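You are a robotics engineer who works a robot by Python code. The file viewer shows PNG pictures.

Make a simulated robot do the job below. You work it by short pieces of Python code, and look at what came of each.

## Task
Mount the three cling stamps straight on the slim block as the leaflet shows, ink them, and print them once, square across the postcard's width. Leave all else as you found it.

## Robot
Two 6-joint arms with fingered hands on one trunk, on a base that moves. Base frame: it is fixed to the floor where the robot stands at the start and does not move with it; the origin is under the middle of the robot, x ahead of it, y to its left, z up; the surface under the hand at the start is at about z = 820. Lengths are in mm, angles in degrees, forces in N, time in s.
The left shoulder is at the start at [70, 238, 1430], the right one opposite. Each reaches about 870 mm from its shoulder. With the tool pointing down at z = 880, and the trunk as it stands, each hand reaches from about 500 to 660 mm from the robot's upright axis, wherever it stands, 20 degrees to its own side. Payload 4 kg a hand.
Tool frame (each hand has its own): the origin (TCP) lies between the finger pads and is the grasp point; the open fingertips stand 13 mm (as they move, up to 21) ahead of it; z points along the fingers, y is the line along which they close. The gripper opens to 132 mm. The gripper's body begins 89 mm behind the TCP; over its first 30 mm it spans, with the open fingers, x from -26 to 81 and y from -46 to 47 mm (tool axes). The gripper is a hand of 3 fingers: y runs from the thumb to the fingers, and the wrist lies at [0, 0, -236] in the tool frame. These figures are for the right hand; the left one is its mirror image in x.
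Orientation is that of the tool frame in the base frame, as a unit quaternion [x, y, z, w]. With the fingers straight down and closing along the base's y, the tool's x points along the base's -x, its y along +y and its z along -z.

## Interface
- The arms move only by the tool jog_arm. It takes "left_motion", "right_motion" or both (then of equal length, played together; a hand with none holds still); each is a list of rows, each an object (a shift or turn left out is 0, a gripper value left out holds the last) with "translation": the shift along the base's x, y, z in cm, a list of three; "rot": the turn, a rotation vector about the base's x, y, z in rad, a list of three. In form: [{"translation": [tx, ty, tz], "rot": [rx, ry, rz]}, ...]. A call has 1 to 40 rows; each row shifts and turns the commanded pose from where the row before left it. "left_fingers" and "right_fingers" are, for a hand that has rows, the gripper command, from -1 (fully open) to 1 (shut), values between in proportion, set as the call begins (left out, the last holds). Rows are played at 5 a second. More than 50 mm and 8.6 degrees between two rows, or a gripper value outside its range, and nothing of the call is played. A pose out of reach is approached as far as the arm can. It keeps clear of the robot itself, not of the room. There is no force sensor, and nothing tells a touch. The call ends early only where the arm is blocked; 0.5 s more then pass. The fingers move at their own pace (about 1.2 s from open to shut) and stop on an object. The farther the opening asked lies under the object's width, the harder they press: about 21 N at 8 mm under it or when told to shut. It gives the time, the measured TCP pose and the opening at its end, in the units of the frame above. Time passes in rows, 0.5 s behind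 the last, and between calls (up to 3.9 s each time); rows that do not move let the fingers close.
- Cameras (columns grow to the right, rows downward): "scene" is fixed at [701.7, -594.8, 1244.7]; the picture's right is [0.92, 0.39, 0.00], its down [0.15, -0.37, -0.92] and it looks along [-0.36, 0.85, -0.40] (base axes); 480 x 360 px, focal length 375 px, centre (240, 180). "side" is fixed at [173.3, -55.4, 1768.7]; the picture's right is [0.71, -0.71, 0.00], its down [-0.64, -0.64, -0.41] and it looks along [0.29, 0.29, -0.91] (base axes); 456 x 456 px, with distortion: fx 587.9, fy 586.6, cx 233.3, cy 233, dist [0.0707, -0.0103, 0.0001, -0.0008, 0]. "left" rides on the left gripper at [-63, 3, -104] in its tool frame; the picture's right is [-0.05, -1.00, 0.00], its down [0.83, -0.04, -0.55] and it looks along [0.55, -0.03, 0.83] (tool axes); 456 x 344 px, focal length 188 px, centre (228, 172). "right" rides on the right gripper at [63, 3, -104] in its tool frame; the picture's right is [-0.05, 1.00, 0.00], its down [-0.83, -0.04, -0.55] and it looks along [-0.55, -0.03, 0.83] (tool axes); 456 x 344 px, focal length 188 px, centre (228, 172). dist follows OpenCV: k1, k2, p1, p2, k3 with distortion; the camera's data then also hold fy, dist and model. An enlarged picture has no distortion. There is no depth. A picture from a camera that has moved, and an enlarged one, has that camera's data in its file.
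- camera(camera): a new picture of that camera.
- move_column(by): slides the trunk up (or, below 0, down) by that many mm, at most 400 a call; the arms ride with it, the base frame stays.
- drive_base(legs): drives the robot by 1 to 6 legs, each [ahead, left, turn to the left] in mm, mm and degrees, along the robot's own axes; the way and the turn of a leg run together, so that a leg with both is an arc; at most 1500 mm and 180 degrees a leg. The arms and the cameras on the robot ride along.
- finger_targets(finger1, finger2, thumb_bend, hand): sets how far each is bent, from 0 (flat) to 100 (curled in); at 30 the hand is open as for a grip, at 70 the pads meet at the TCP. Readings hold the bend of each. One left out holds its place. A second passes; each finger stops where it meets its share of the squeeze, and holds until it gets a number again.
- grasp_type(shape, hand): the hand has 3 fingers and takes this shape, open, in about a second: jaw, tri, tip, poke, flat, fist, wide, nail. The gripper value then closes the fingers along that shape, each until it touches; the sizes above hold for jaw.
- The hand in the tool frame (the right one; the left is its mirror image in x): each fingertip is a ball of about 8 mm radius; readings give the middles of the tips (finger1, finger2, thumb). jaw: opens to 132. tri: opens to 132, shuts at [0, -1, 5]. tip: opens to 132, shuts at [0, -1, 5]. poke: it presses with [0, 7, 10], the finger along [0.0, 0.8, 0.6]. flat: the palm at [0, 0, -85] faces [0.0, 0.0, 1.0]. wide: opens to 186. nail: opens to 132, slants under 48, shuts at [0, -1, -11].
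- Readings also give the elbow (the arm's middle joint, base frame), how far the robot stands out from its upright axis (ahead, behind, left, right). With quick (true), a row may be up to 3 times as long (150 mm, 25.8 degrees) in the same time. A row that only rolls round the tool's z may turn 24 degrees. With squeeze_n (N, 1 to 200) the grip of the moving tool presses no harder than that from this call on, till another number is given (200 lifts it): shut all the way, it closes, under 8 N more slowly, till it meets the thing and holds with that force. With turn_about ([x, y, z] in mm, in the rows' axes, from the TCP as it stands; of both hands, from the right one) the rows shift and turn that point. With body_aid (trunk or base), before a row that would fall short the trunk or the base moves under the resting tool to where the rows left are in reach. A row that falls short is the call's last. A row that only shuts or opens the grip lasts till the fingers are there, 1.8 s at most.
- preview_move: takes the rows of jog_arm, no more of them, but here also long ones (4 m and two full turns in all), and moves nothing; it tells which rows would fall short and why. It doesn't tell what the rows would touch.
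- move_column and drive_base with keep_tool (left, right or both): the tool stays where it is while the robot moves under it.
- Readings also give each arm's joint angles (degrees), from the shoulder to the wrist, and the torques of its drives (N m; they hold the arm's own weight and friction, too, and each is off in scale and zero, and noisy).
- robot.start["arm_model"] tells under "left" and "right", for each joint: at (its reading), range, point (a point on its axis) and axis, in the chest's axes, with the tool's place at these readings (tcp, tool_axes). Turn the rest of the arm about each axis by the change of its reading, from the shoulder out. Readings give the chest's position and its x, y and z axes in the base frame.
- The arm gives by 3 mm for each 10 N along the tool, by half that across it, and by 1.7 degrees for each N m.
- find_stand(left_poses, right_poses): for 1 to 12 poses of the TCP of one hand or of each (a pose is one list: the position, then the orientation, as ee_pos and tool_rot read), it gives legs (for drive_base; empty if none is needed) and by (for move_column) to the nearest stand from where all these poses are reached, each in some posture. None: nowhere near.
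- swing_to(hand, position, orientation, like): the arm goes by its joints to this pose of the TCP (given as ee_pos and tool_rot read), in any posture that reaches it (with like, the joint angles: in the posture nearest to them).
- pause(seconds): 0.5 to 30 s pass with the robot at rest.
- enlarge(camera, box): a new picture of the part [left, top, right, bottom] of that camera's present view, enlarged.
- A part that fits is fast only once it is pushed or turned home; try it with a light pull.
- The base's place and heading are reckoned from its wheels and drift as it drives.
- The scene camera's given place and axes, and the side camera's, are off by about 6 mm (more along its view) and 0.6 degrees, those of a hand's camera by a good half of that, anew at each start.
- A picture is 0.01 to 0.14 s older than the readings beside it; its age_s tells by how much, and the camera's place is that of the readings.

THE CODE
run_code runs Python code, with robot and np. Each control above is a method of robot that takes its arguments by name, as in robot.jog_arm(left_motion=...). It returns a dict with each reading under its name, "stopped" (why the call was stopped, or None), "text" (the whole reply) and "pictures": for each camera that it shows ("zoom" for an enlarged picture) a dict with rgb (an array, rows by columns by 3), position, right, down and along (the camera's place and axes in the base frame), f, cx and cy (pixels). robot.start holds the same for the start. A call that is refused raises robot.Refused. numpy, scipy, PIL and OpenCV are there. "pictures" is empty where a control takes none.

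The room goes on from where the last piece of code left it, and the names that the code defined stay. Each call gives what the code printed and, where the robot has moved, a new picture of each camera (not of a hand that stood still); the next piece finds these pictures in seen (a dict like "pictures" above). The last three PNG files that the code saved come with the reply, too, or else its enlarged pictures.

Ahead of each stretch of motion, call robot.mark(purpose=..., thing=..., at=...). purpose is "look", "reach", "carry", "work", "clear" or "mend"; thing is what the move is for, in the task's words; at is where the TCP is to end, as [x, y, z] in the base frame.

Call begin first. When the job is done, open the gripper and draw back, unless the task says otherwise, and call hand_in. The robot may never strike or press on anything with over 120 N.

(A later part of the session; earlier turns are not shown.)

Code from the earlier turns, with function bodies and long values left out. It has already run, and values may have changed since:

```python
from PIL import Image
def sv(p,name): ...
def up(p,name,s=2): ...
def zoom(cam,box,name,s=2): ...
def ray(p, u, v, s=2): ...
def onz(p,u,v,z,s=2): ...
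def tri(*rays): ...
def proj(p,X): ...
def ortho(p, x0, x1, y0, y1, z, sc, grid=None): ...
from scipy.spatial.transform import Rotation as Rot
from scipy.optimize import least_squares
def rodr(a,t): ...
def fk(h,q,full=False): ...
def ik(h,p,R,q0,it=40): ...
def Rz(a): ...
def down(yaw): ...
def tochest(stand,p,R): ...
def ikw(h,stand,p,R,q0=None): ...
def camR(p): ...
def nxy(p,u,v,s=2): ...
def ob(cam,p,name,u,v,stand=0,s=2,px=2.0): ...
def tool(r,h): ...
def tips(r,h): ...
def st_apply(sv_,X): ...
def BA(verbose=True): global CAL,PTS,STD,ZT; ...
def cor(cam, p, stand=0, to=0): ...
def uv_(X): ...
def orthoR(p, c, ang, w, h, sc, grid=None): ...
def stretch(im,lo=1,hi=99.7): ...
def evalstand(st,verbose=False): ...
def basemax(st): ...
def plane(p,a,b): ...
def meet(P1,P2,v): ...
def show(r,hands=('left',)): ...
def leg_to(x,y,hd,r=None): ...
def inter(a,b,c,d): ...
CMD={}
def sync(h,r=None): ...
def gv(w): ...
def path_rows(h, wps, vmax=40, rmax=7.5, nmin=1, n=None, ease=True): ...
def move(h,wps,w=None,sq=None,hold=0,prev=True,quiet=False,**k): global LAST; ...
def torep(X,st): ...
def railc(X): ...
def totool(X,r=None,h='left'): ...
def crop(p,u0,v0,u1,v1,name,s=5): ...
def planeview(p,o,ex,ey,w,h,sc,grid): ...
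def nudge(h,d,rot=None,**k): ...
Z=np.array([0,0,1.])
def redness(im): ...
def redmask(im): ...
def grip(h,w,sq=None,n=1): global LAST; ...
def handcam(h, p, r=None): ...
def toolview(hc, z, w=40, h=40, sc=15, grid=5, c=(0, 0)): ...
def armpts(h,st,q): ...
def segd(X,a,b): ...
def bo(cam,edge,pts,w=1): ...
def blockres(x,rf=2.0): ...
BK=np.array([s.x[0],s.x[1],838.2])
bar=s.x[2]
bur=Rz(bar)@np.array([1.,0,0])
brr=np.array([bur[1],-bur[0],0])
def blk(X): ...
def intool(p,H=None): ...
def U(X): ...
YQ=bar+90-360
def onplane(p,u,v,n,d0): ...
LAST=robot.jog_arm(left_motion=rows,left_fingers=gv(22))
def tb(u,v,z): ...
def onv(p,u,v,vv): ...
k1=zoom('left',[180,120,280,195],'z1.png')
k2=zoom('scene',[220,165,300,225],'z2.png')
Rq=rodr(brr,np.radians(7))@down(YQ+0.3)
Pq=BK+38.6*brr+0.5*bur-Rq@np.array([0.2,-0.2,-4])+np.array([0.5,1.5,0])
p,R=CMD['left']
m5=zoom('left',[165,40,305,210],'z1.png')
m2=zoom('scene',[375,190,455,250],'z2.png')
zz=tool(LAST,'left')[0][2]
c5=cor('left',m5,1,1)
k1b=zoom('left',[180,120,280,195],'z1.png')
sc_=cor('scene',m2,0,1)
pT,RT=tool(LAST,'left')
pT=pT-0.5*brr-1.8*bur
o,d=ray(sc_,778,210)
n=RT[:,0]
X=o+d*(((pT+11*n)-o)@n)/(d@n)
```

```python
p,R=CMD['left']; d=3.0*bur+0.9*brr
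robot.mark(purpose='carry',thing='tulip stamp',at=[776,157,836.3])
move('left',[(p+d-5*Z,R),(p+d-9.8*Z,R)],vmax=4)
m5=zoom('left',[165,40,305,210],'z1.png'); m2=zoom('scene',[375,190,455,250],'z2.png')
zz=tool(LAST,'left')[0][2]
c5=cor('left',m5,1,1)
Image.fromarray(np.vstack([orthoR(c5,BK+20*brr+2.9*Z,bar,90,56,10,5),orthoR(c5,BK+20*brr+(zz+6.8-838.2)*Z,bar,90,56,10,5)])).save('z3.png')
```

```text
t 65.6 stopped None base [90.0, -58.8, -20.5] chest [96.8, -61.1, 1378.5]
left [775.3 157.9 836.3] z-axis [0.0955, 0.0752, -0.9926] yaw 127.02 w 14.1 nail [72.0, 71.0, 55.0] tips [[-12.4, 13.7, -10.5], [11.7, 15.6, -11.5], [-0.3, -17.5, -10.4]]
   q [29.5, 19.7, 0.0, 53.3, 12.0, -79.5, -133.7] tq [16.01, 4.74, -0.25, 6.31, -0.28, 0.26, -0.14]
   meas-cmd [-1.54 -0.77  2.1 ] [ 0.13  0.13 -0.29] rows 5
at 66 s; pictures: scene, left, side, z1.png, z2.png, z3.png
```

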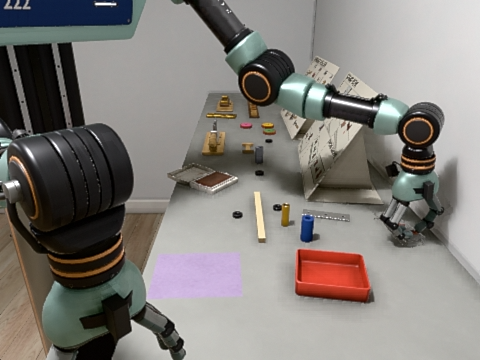

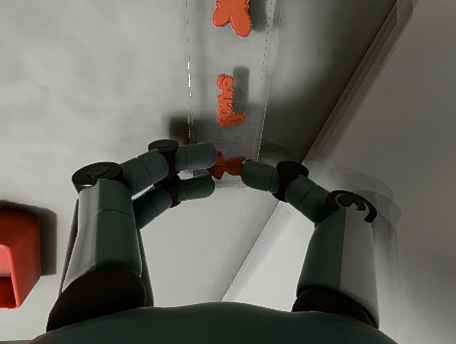

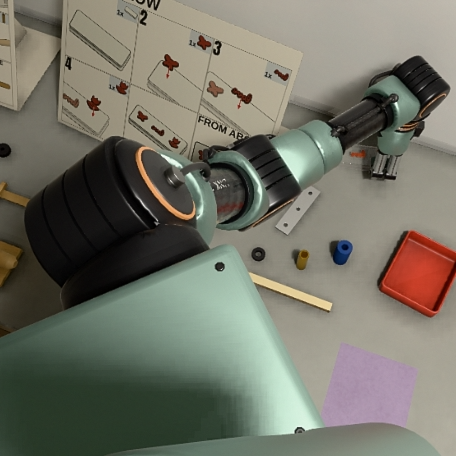

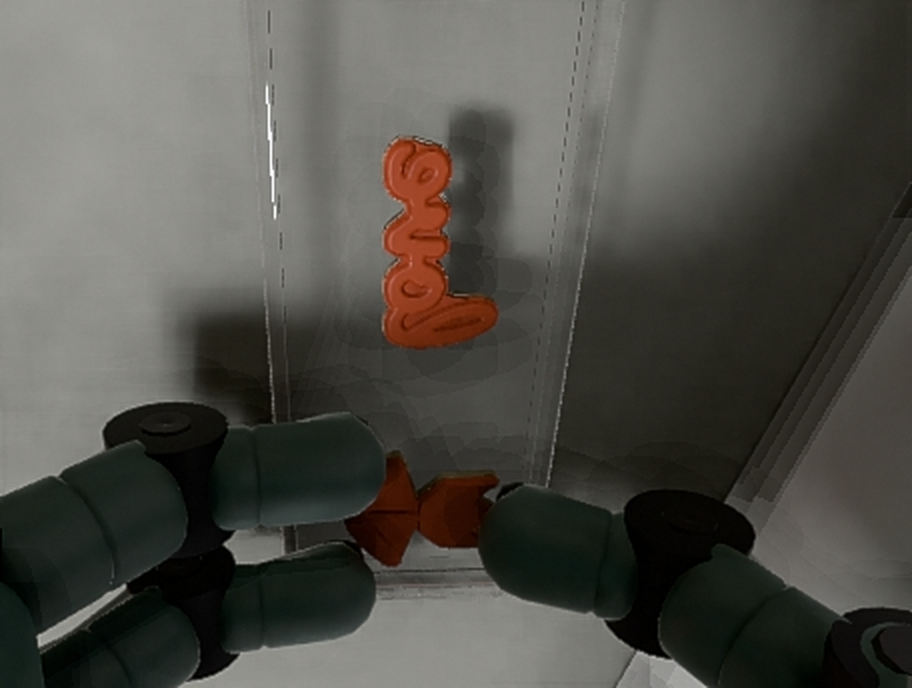

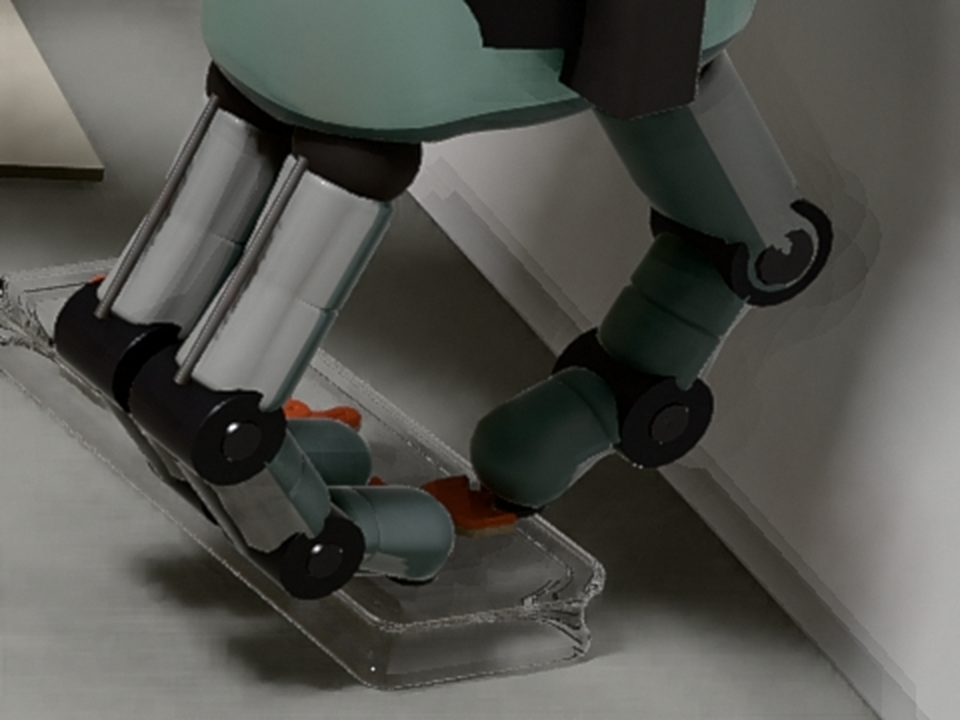

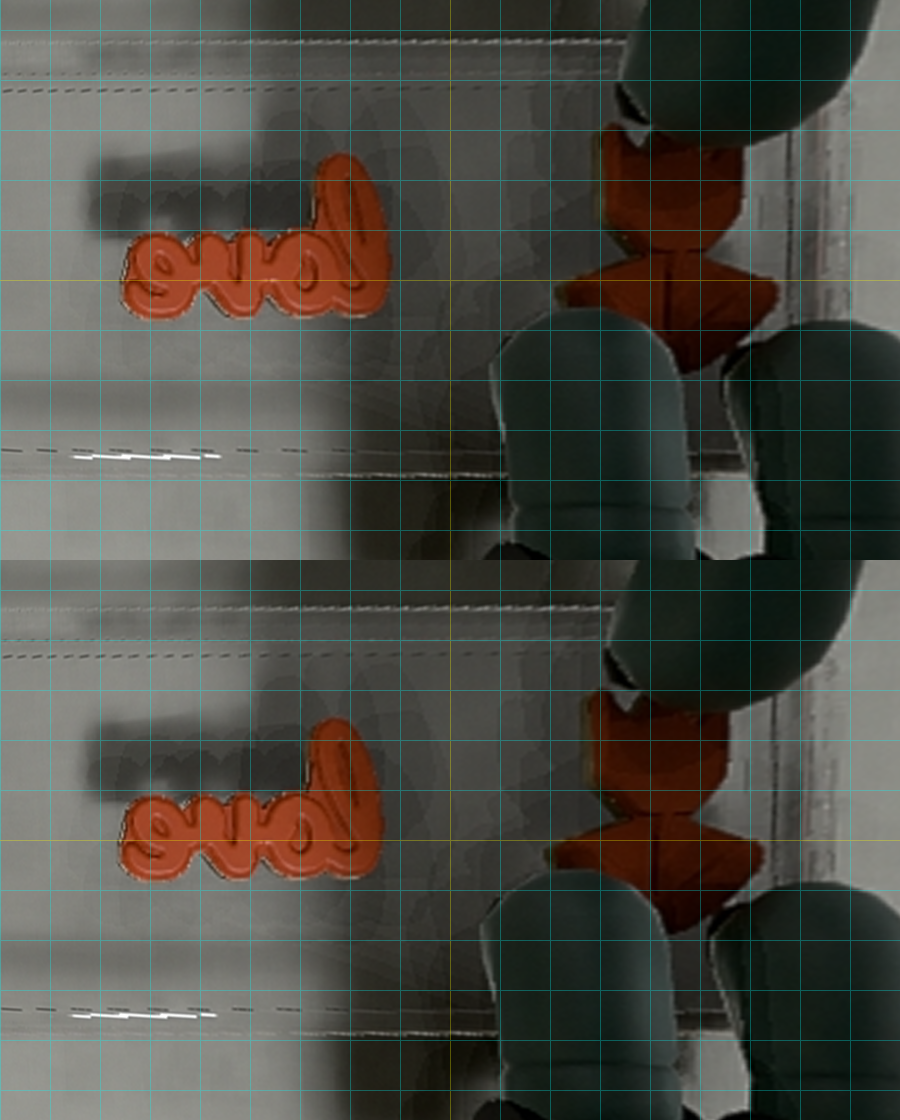

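```python
robot.mark(purpose='clear',thing='tulip stamp',at=[752,140,875])
nudge('left',0.6*Z,quiet=True)
p,R=CMD['left']
rows=[{'translation':[0,0,0]},{'translation':[0,0,0.2]},{'translation':[0,0,0.6]},{'translation':((-2*bur+9*Z)/10).tolist()}]
LAST=robot.jog_arm(left_motion=rows,left_fingers=gv(21)); CMD['left']=(p+17*Z-2*bur,R); show(LAST)
m5=zoom('left',[150,0,310,200],'z1.png'); m2=zoom('scene',[365,190,445,250],'z2.png')
Image.fromarray(orthoR(cor('left',m5,1,1),BK+2.9*Z,bar,130,56,8,5)).save('z3.png')
```

```text
t 67.9 stopped None base [90.0, -58.8, -20.5] chest [97.1, -60.8, 1378.4]
left [772.9 156.8 854.1] z-axis [0.0963, 0.0769, -0.9924] yaw 127.01 w 21.6 nail [70.0, 69.0, 53.0] tips [[-11.8, 18.1, -10.9], [12.6, 19.3, -11.1], [-0.5, -20.0, -10.4]]
   q [28.1, 20.4, 0.0, 58.3, 12.7, -83.2, -132.8] tq [17.58, 4.76, -0.34, 7.77, -0.05, 0.23, -0.13]
at 68 s; pictures: scene, left, side, z1.png, z2.png, z3.png
```

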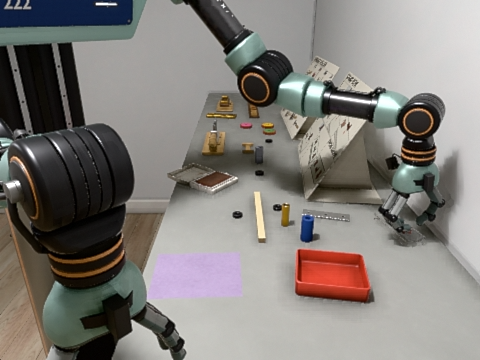

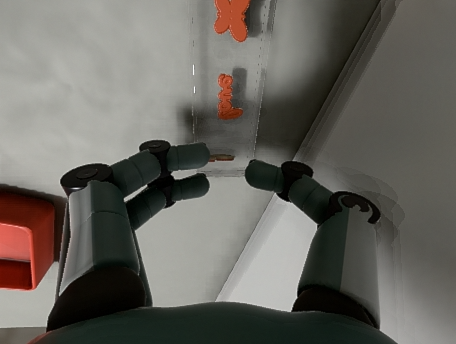

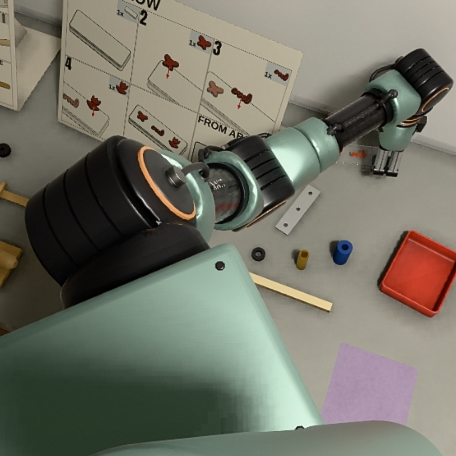

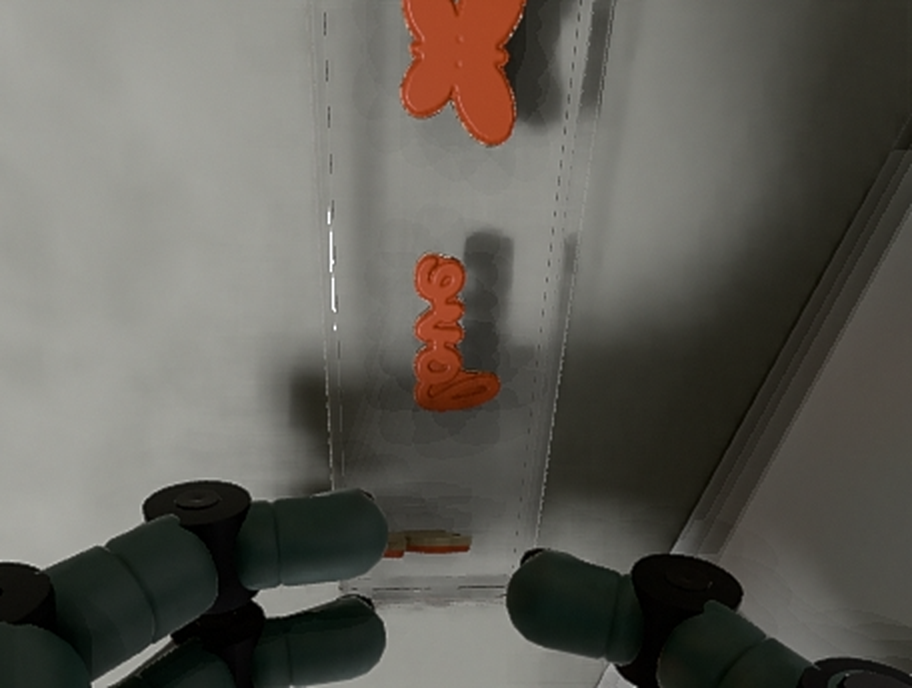

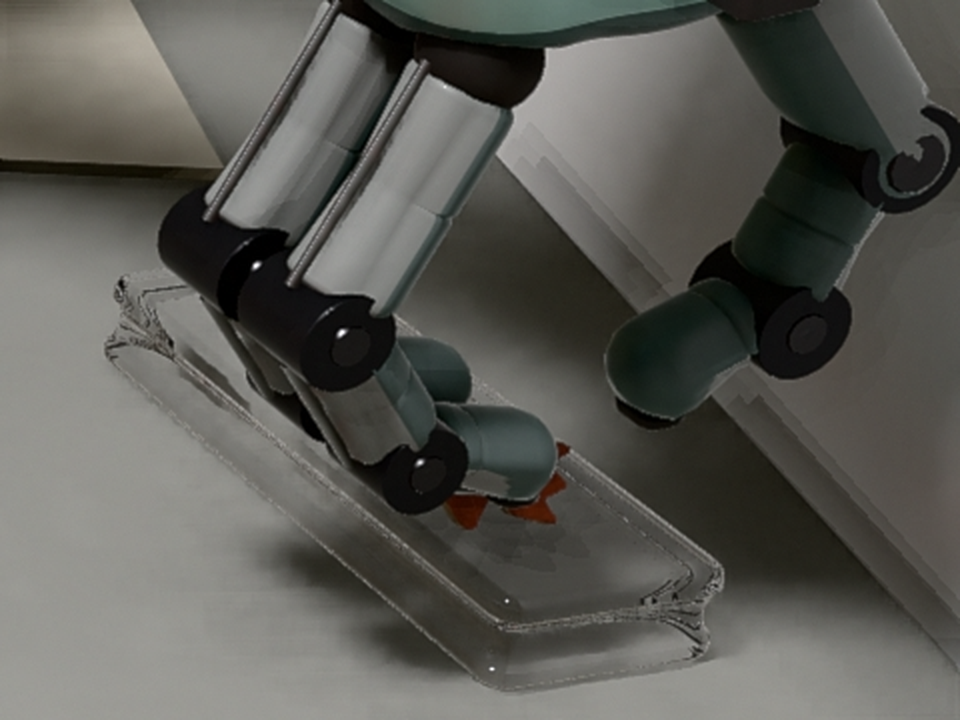

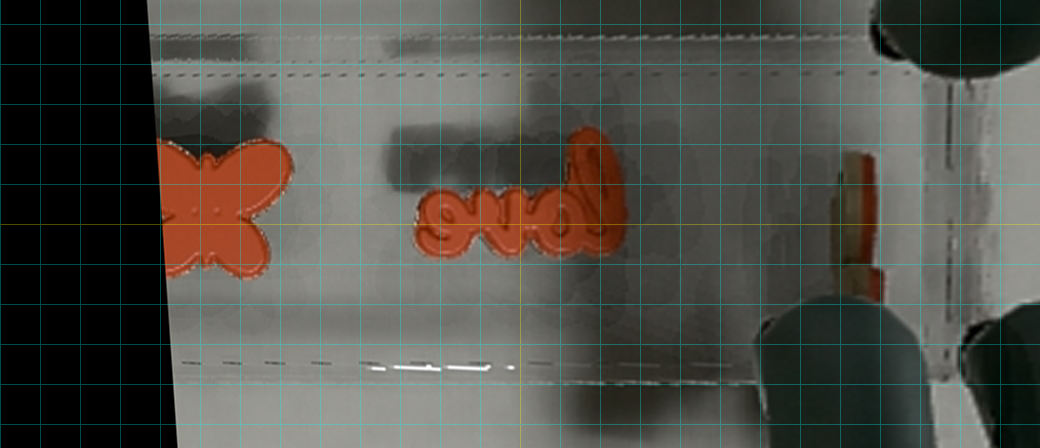

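```python
q1=zoom('left',[180,130,256,187],'z1.png'); up({'rgb':np.clip(q1['rgb']*1.8,0,255).astype(np.uint8)},'z1.png')
q2=zoom('scene',[370,200,450,260],'z2.png'); q2b=dict(q2); q2b['rgb']=np.clip(q2['rgb']*1.6,0,255).astype(np.uint8); crop(q2b,330,270,590,460,'z2.png',5)
q3=zoom('side',[345,125,421,201],'z3.png')
print(blk(tool(LAST,'left')[0]))
```

```text
[37.52  0.82 15.9 ]
at 68 s; pictures: z1.png, z2.png, z3.png
```

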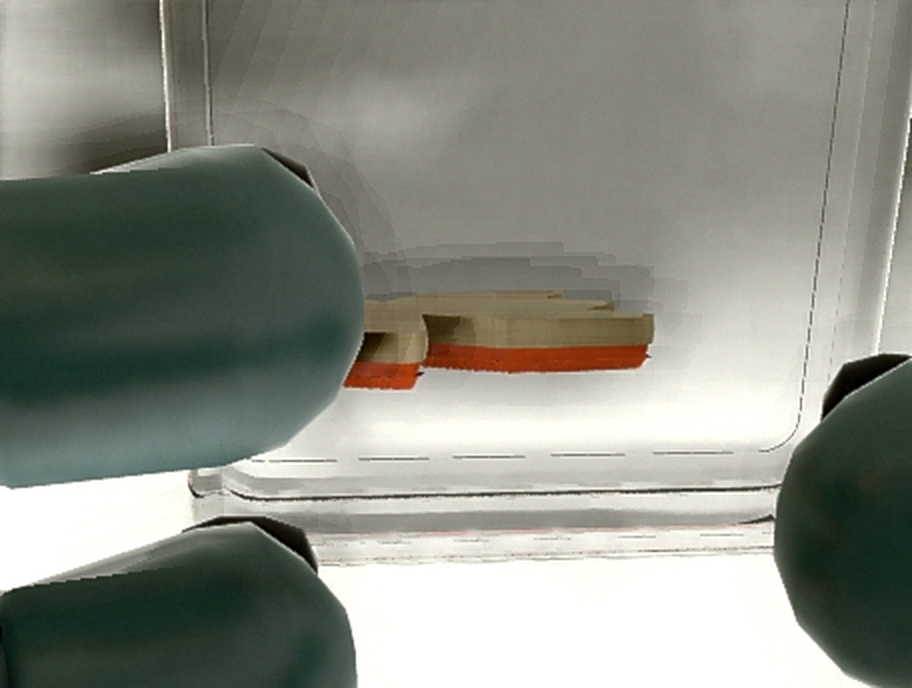

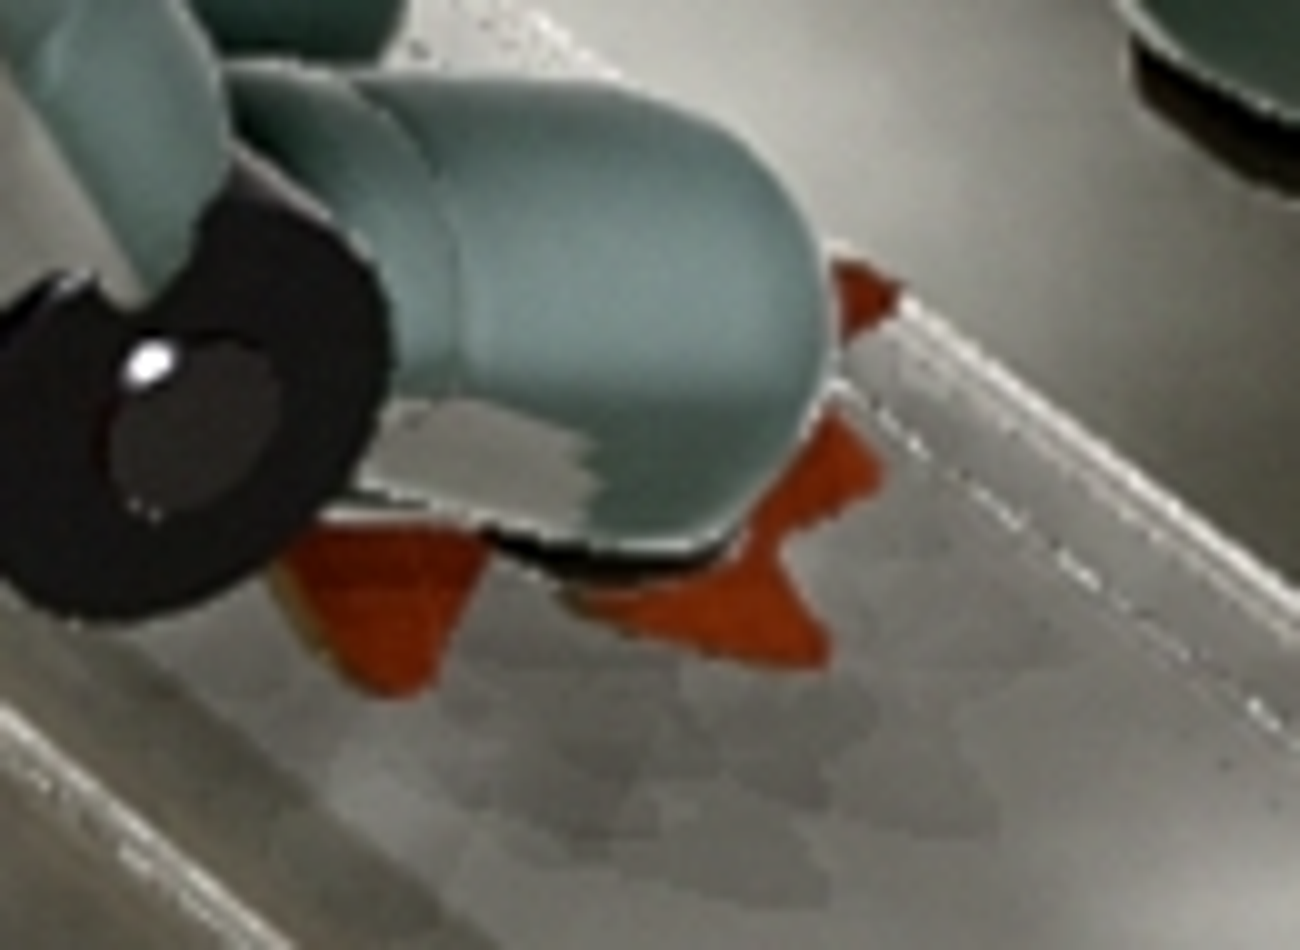

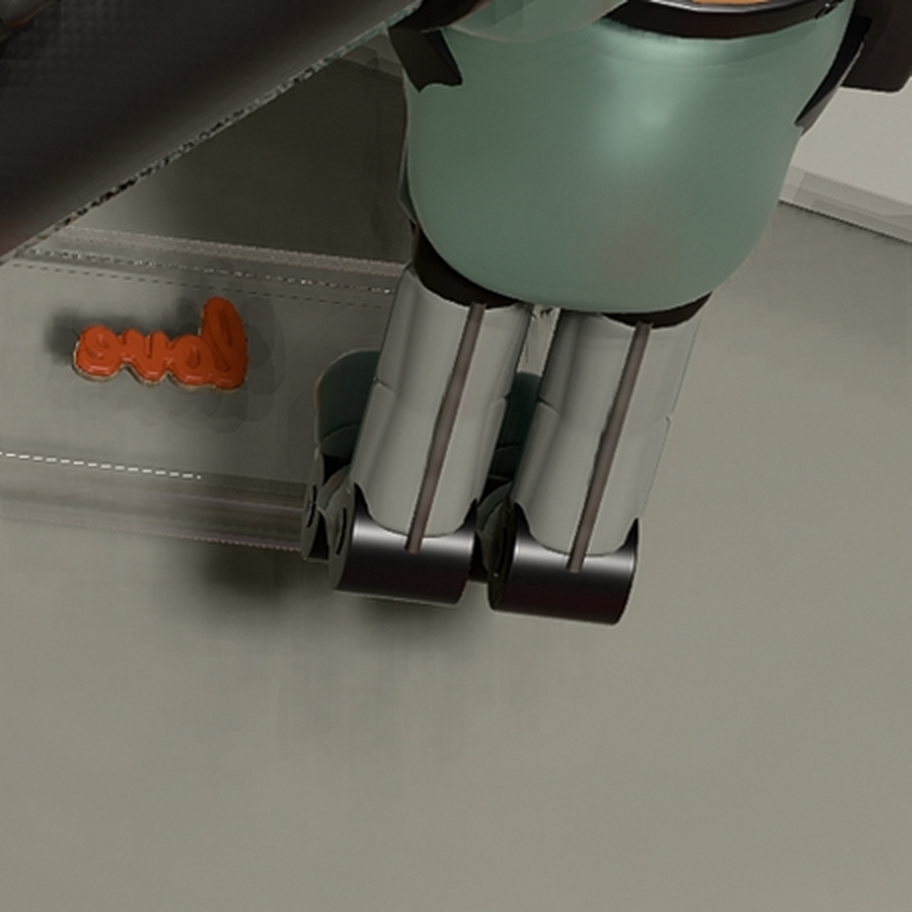

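```python
hcq=cor('left',q1,1,1); hcq['position']=hcq['position']-1.3*brr-2.0*bur; scq=cor('scene',q2,0,1)
MB=np.array([brr,bur,Z]).T
obs=[(scq,(510,328),(-6.4,12.4,-0.5)),(scq,(506.4,363.6),(0,12.8,-0.5)),(scq,(495.6,402),(6.6,12.4,-0.5)),(scq,(409,409),(10.7,-4.8,-0.5)),
     (hcq,(646,368),(-6.3,12.2,0)),(hcq,(415,388),(-9.8,-3.3,0)),(hcq,(654,315),(-6.5,12.6,-3)),(hcq,(612,306),(0,13,-3)),(hcq,(560,294),(6.5,12.6,-3))]
def tp(x,m): return BK+MB@(x[:3]+Rot.from_rotvec(x[3:]).apply(m))
def rs(x):
    out=[]
    for c,uv,m in obs:
        o,d=ray(c,*uv); out+=list(np.cross(tp(x,np.array(m,float))-o,d))
    return out
s=least_squares(rs,[38,-5,10,0,1.0,0]); x=s.x; print(x[:3],np.degrees(x[3:]),s.cost)
pT,RT=tool(LAST,'left'); pT=pT-1.3*brr-2.0*bur
for n,m in dict(Ltip=(-10.7,-4.7,-3),Ltip_top=(-10.7,-4.7,0),Rtip=(10.7,-4.7,-3),TR=(6.5,12.6,-3),TL=(-6.5,12.6,-3),apex=(0,-12.7,-3),Ledge=(-7,-8.3,-3),com=(0,-1,-1.5)).items():
    X=tp(x,np.array(m,float)); print(n,blk(X),'tool',RT.T@(X-pT))
```

```text
[36.96 -9.13 11.87] [ -9.46  67.78 -16.63] 1.8056882935624399
Ltip [ 29.83 -10.22  21.53] tool [-6.42  8.28 -6.68]
Ltip_top [ 32.61 -10.29  22.65] tool [-3.64  8.22 -7.81]
Rtip [ 37.25 -16.82   2.58] tool [ 1.07 17.17 11.29]
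TR [38.16  0.93  1.5 ] tool [ 1.98 -0.31 14.55]
TL [33.64  4.94 13.01] tool [-2.57 -5.71  3.63]
apex [ 32.45 -21.13  14.28] tool [-3.78 20.   -0.84]
Ledge [ 30.62 -14.79  19.26] tool [-5.62 13.09 -4.99]
com [ 35.44 -10.04  11.59] tool [-0.78  9.33  3.19]
at 68 s; pictures: none, as the robot has not moved
```

```python
p,R=CMD['left']
robot.mark(purpose='mend',thing='tulip stamp',at=[float(x) for x in p-11*brr-9*Z])
wp=[]
for a in (58,44,31):
    a_=np.radians(a); a0=np.radians(71)
    wp.append((p-20.4*(np.cos(a_)-np.cos(a0))*brr+20.4*(np.sin(a_)-np.sin(a0))*Z,R))
move('left',wp,vmax=2.5)
q1=zoom('left',[170,110,280,200],'z1.png'); up({'rgb':np.clip(q1['rgb']*1.5,0,255).astype(np.uint8)},'z1.png')
q2=zoom('scene',[370,200,450,260],'z2.png')
```

```text
t 70.4 stopped None base [90.0, -58.8, -20.5] chest [97.3, -60.8, 1378.4]
left [767.3 165.4 844.6] z-axis [0.0981, 0.076, -0.9923] yaw 127.02 w 21.3 nail [69.0, 69.0, 53.0] tips [[-11.5, 18.2, -9.5], [12.6, 19.3, -11.1], [-0.3, -20.4, -12.1]]
   q [26.5, 21.1, 0.0, 59.1, 13.6, -82.4, -132.9] tq [16.05, 4.83, -0.29, 8.15, -0.08, 0.03, -0.03]
   meas-cmd [-1.41 -0.72  1.58] [ 0.18 -0.03 -0.29] rows 8
at 71 s; pictures: scene, left, side, z1.png, z2.png
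```

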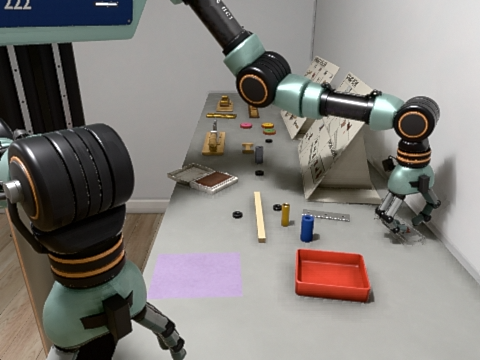

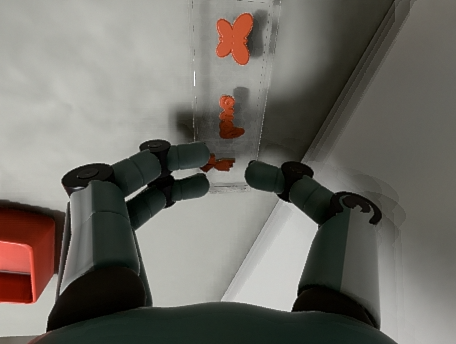

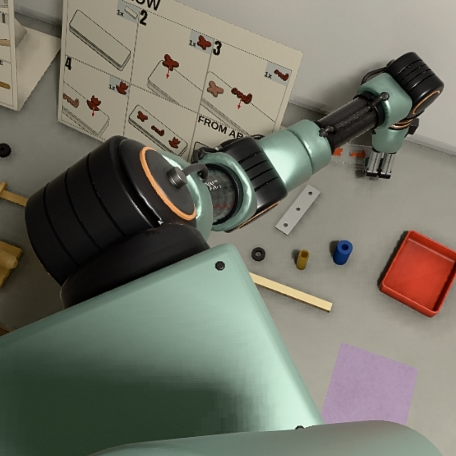

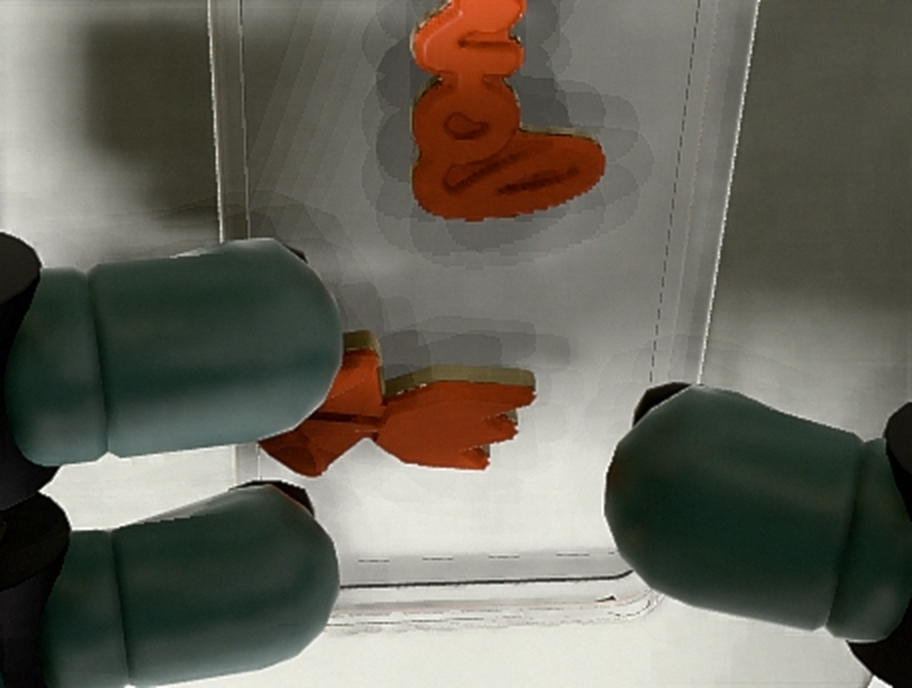

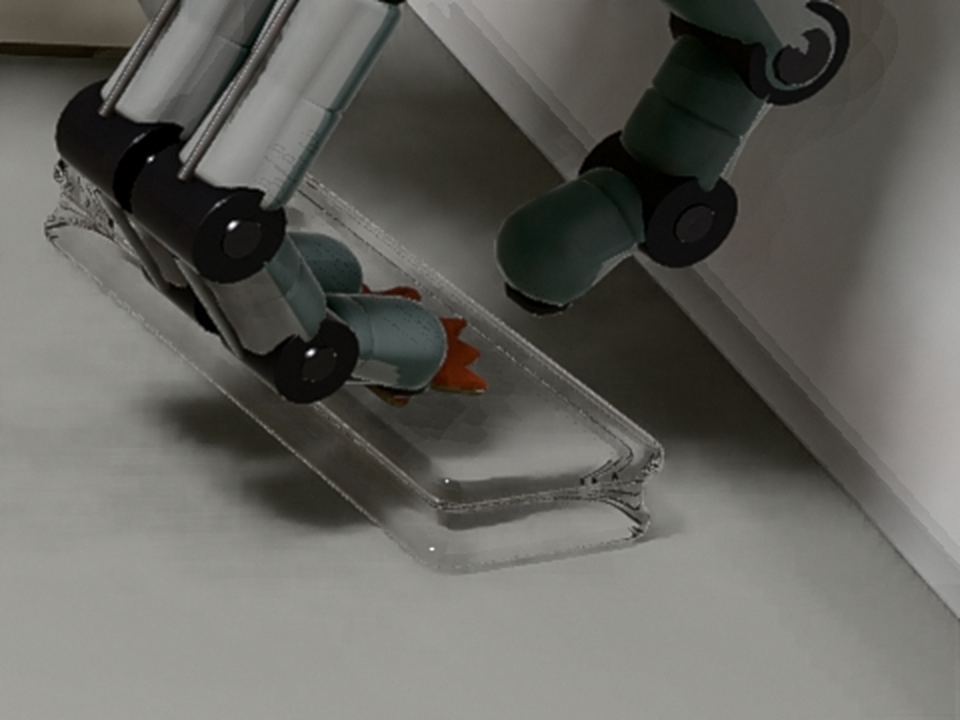

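```python
nudge('left',-2.5*brr-5*bur-1.5*Z,vmax=3)
q1=zoom('left',[170,110,280,200],'z1.png'); up({'rgb':np.clip(q1['rgb']*1.5,0,255).astype(np.uint8)},'z1.png')
q2=zoom('scene',[370,200,450,260],'z2.png')
Image.fromarray(orthoR(cor('left',q1,1,1),BK+20*brr+2.9*Z,bar,80,60,12,5)).save('z3.png')
```

```text
t 71.4 stopped None base [90.0, -58.8, -20.5] chest [97.1, -60.7, 1378.4]
left [762.1 163.1 843.1] z-axis [0.0981, 0.076, -0.9923] yaw 127.02 w 21.3 nail [69.0, 69.0, 53.0] tips [[-11.5, 18.2, -9.5], [12.6, 19.3, -11.1], [-0.3, -20.4, -12.1]]
   q [25.3, 21.0, 0.0, 60.5, 13.7, -82.6, -132.5] tq [16.2, 4.58, -0.35, 7.87, -0.06, 0.12, -0.06]
   meas-cmd [-1.11 -2.    1.58] [ 0.18 -0.03 -0.29] rows 2
at 72 s; pictures: scene, left, side, z1.png, z2.png, z3.png
```

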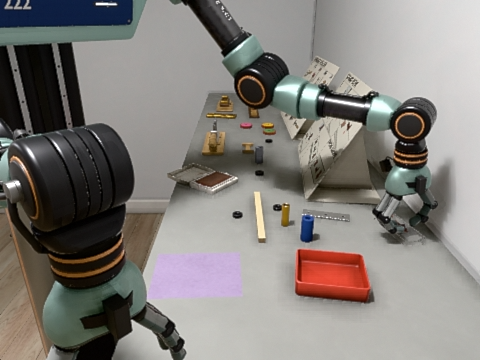

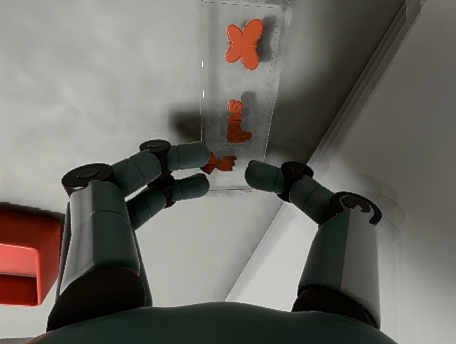

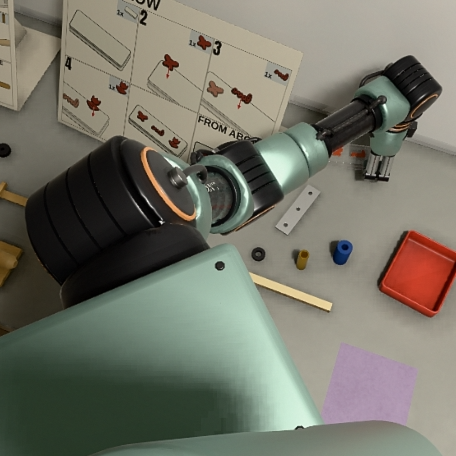

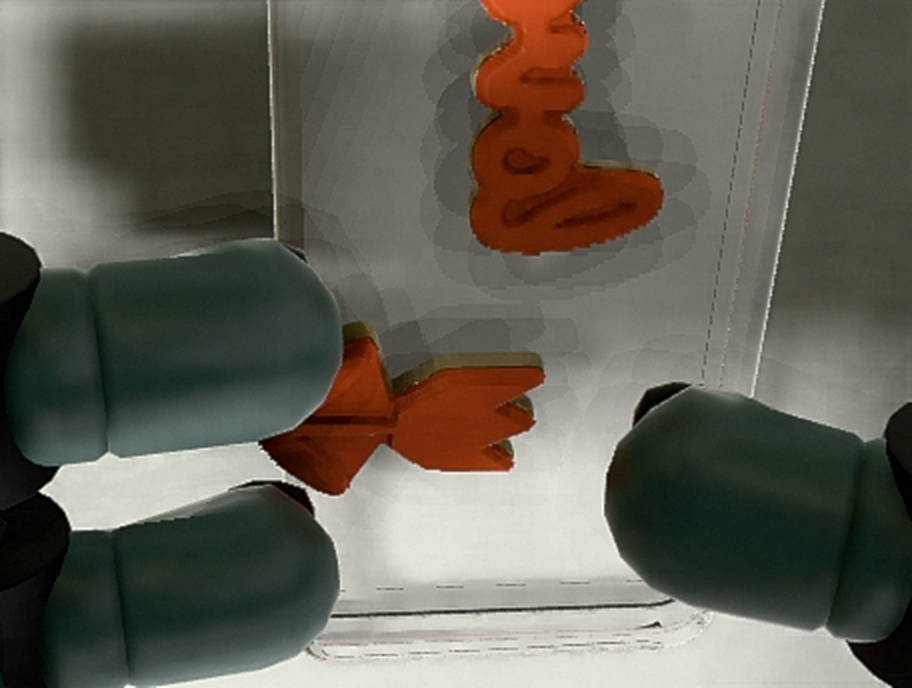

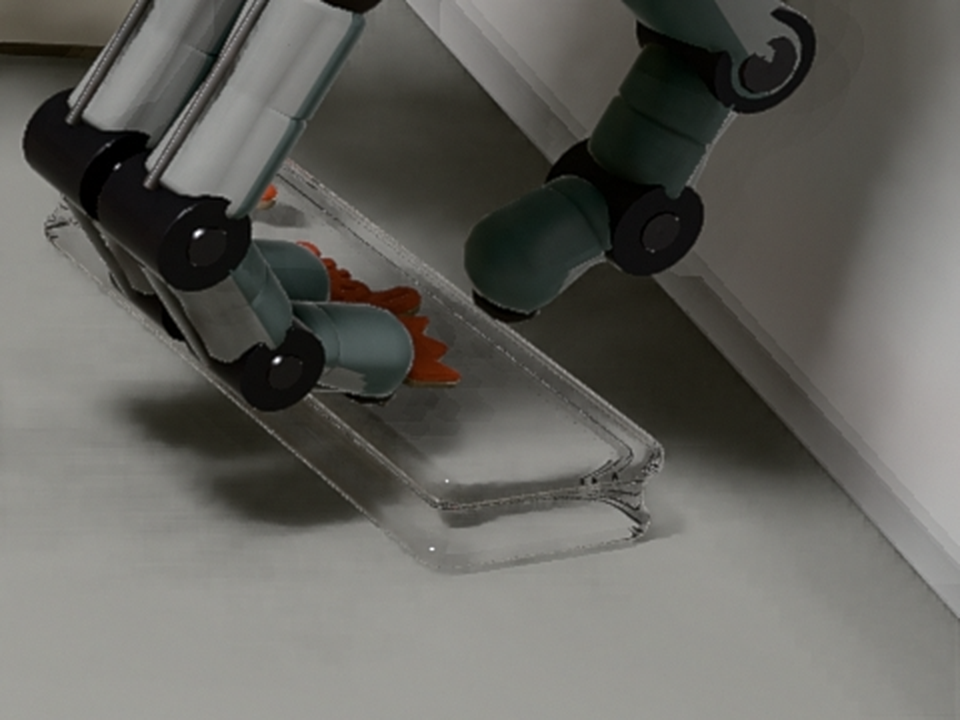

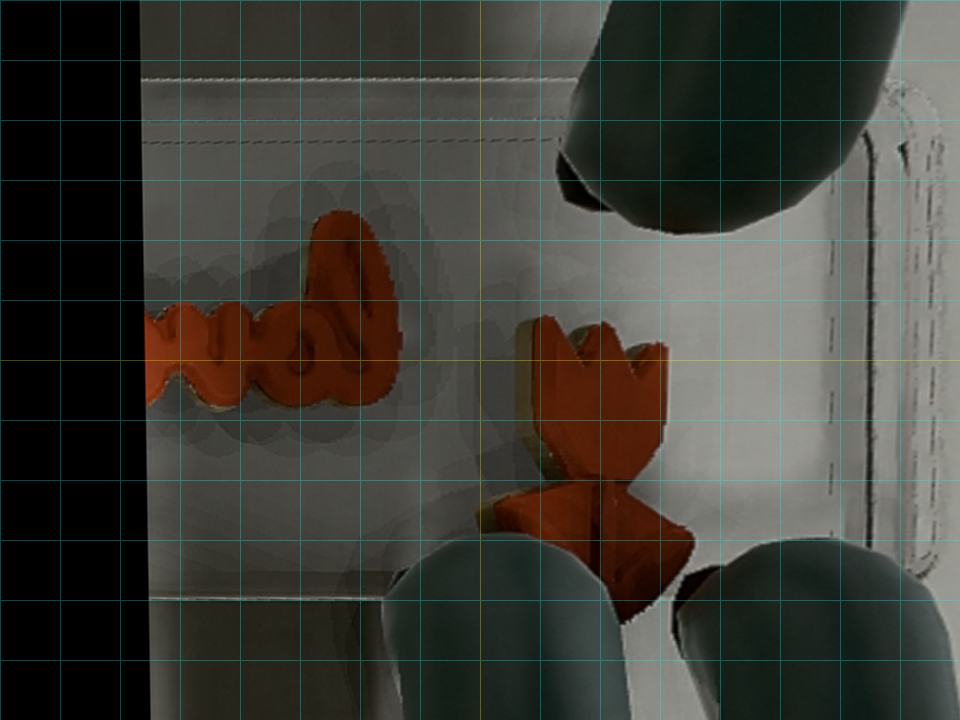

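```python
def about(h,pt_tool,d,rotv):
    p,R=CMD[h]; N=p+R@np.array(pt_tool,float); R2=Rot.from_rotvec(np.radians(rotv)).as_matrix()@R
    return N+np.array(d,float)-R2@np.array(pt_tool,float),R2
robot.mark(purpose='mend',thing='tulip stamp',at=[770,151,841])
move('left',[about('left',(0,13.7,-4),14.0*brr+0.5*bur-2.0*Z,5*brr)],vmax=3)
def tview(name='z3.png'):
    global q1,q2
    q1=zoom('left',[170,100,280,200],'z1.png'); up({'rgb':np.clip(q1['rgb']*1.5,0,255).astype(np.uint8)},'z1.png')
    q2=zoom('scene',[370,200,450,260],'z2.png'); q2b=dict(q2); q2b['rgb']=np.clip(q2['rgb']*1.5,0,255).astype(np.uint8); crop(q2b,300,240,620,480,'z2.png',3)
    Image.fromarray(np.clip(orthoR(cor('left',q1,1,1),BK+30*brr+2.9*Z,bar,80,60,12,5)*1.4,0,255).astype(np.uint8)).save(name)
    pT,RT=tool(LAST,'left'); print('TCP',blk(pT),'N',blk(pT+RT@np.array([0,13.7,-4])))
tview()
```

```text
t 73.8 stopped None base [90.0, -58.8, -20.5] chest [97.3, -60.8, 1378.4]
left [769.6 153.2 842.2] z-axis [0.1645, 0.1203, -0.979] yaw 126.99 w 21.3 nail [69.0, 69.0, 53.0] tips [[-11.5, 18.2, -9.5], [12.6, 19.3, -11.1], [-0.3, -20.4, -12.1]]
   q [24.7, 18.6, 0.0, 62.1, 8.1, -80.1, -130.4] tq [15.84, 4.25, -0.38, 8.5, -0.19, 0.21, -0.02]
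   meas-cmd [-2.56 -1.12  1.45] [-0.23  0.13 -0.36] rows 7
TCP [38.41 -3.98  4.  ] N [ 38.39 -18.21   5.12]
at 74 s; pictures: scene, left, side, z1.png, z2.png, z3.png
```

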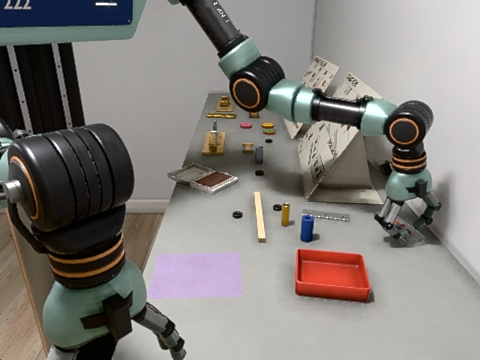

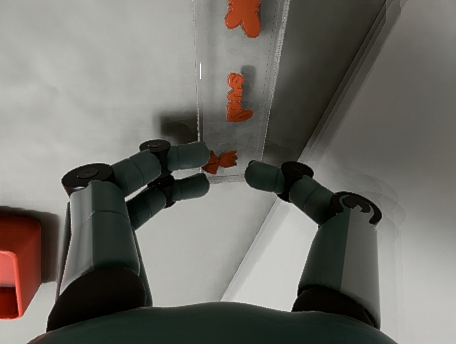

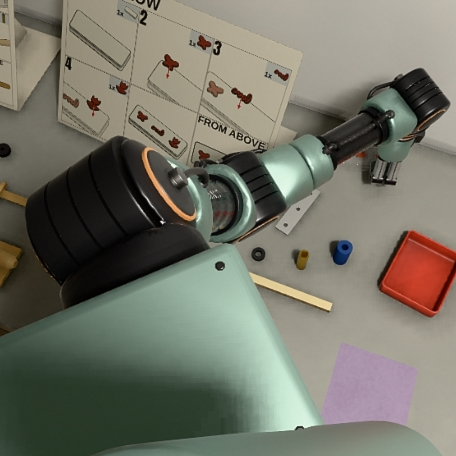

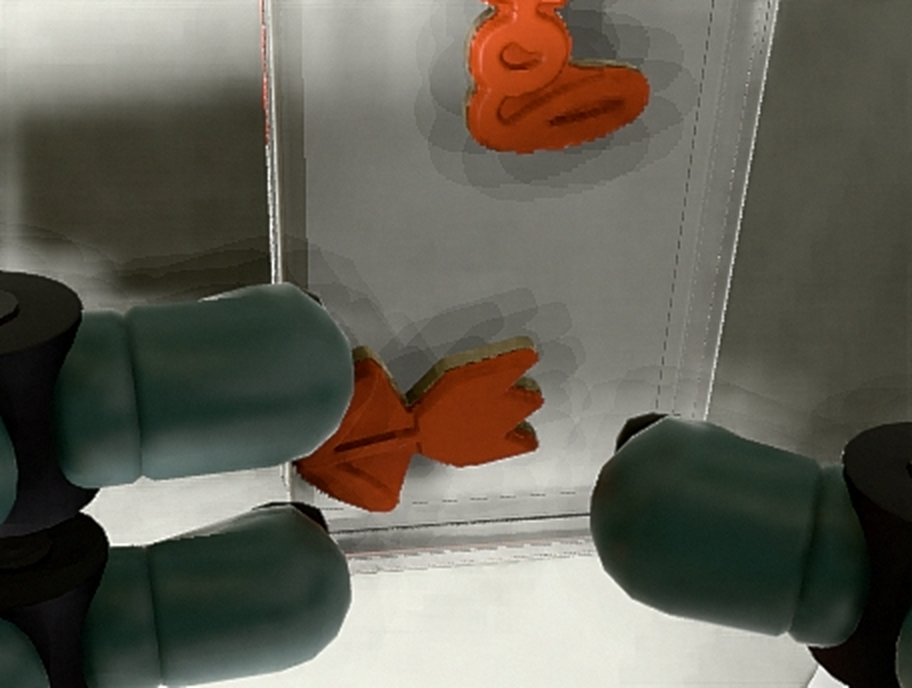

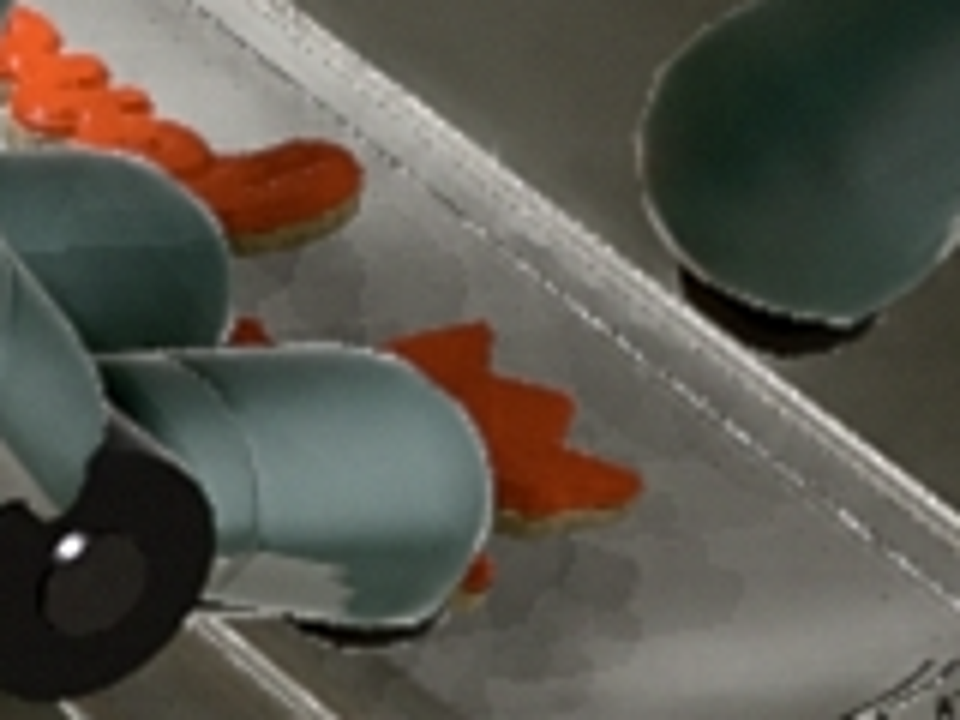

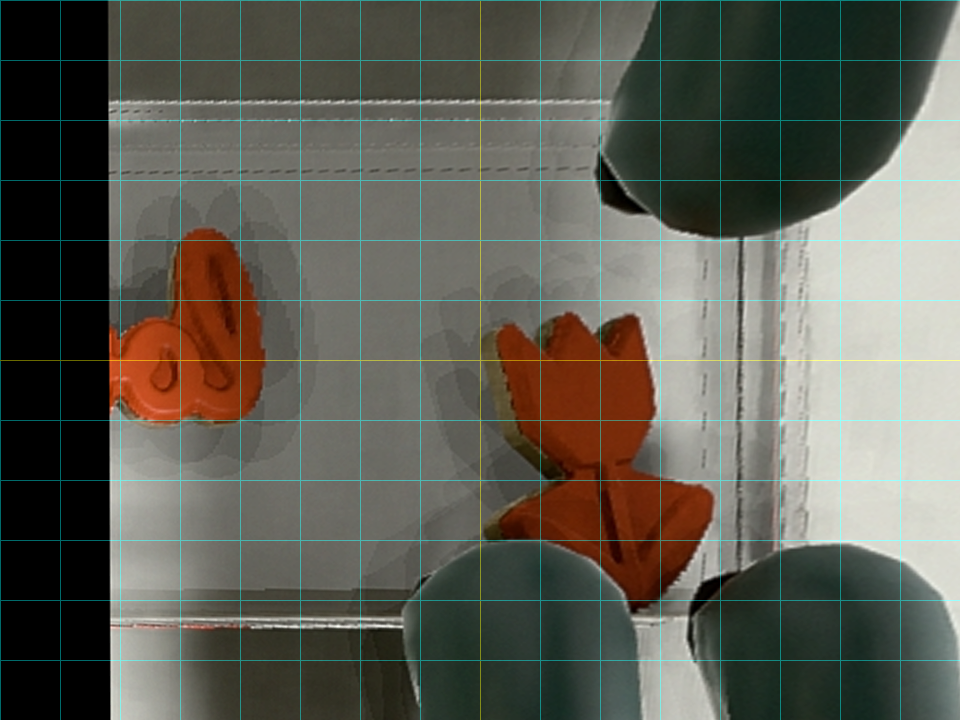

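```python
p,R=CMD['left']
move('left',[(p-3.2*Z+0.5*bur,R),(p-3.3*Z+4.8*bur,R)],vmax=2.2)
tview()
```

```text
t 75.6 stopped None base [90.0, -58.8, -20.5] chest [97.2, -60.8, 1378.4]
left [774.1 155.2 840.2] z-axis [0.1645, 0.1203, -0.979] yaw 126.99 w 21.3 nail [69.0, 69.0, 53.0] tips [[-11.5, 18.2, -9.5], [12.6, 19.3, -11.1], [-0.3, -20.4, -12.1]]
   q [25.5, 18.7, 0.0, 60.1, 8.1, -79.0, -130.8] tq [16.73, 3.99, -0.45, 7.55, -0.17, 0.31, -0.09]
   meas-cmd [-1.89 -2.01  2.75] [-0.23  0.13 -0.36] rows 6
TCP [39.52  0.82  2.  ] N [ 39.5  -13.41   3.12]
at 76 s; pictures: scene, left, side, z1.png, z2.png, z3.png
```

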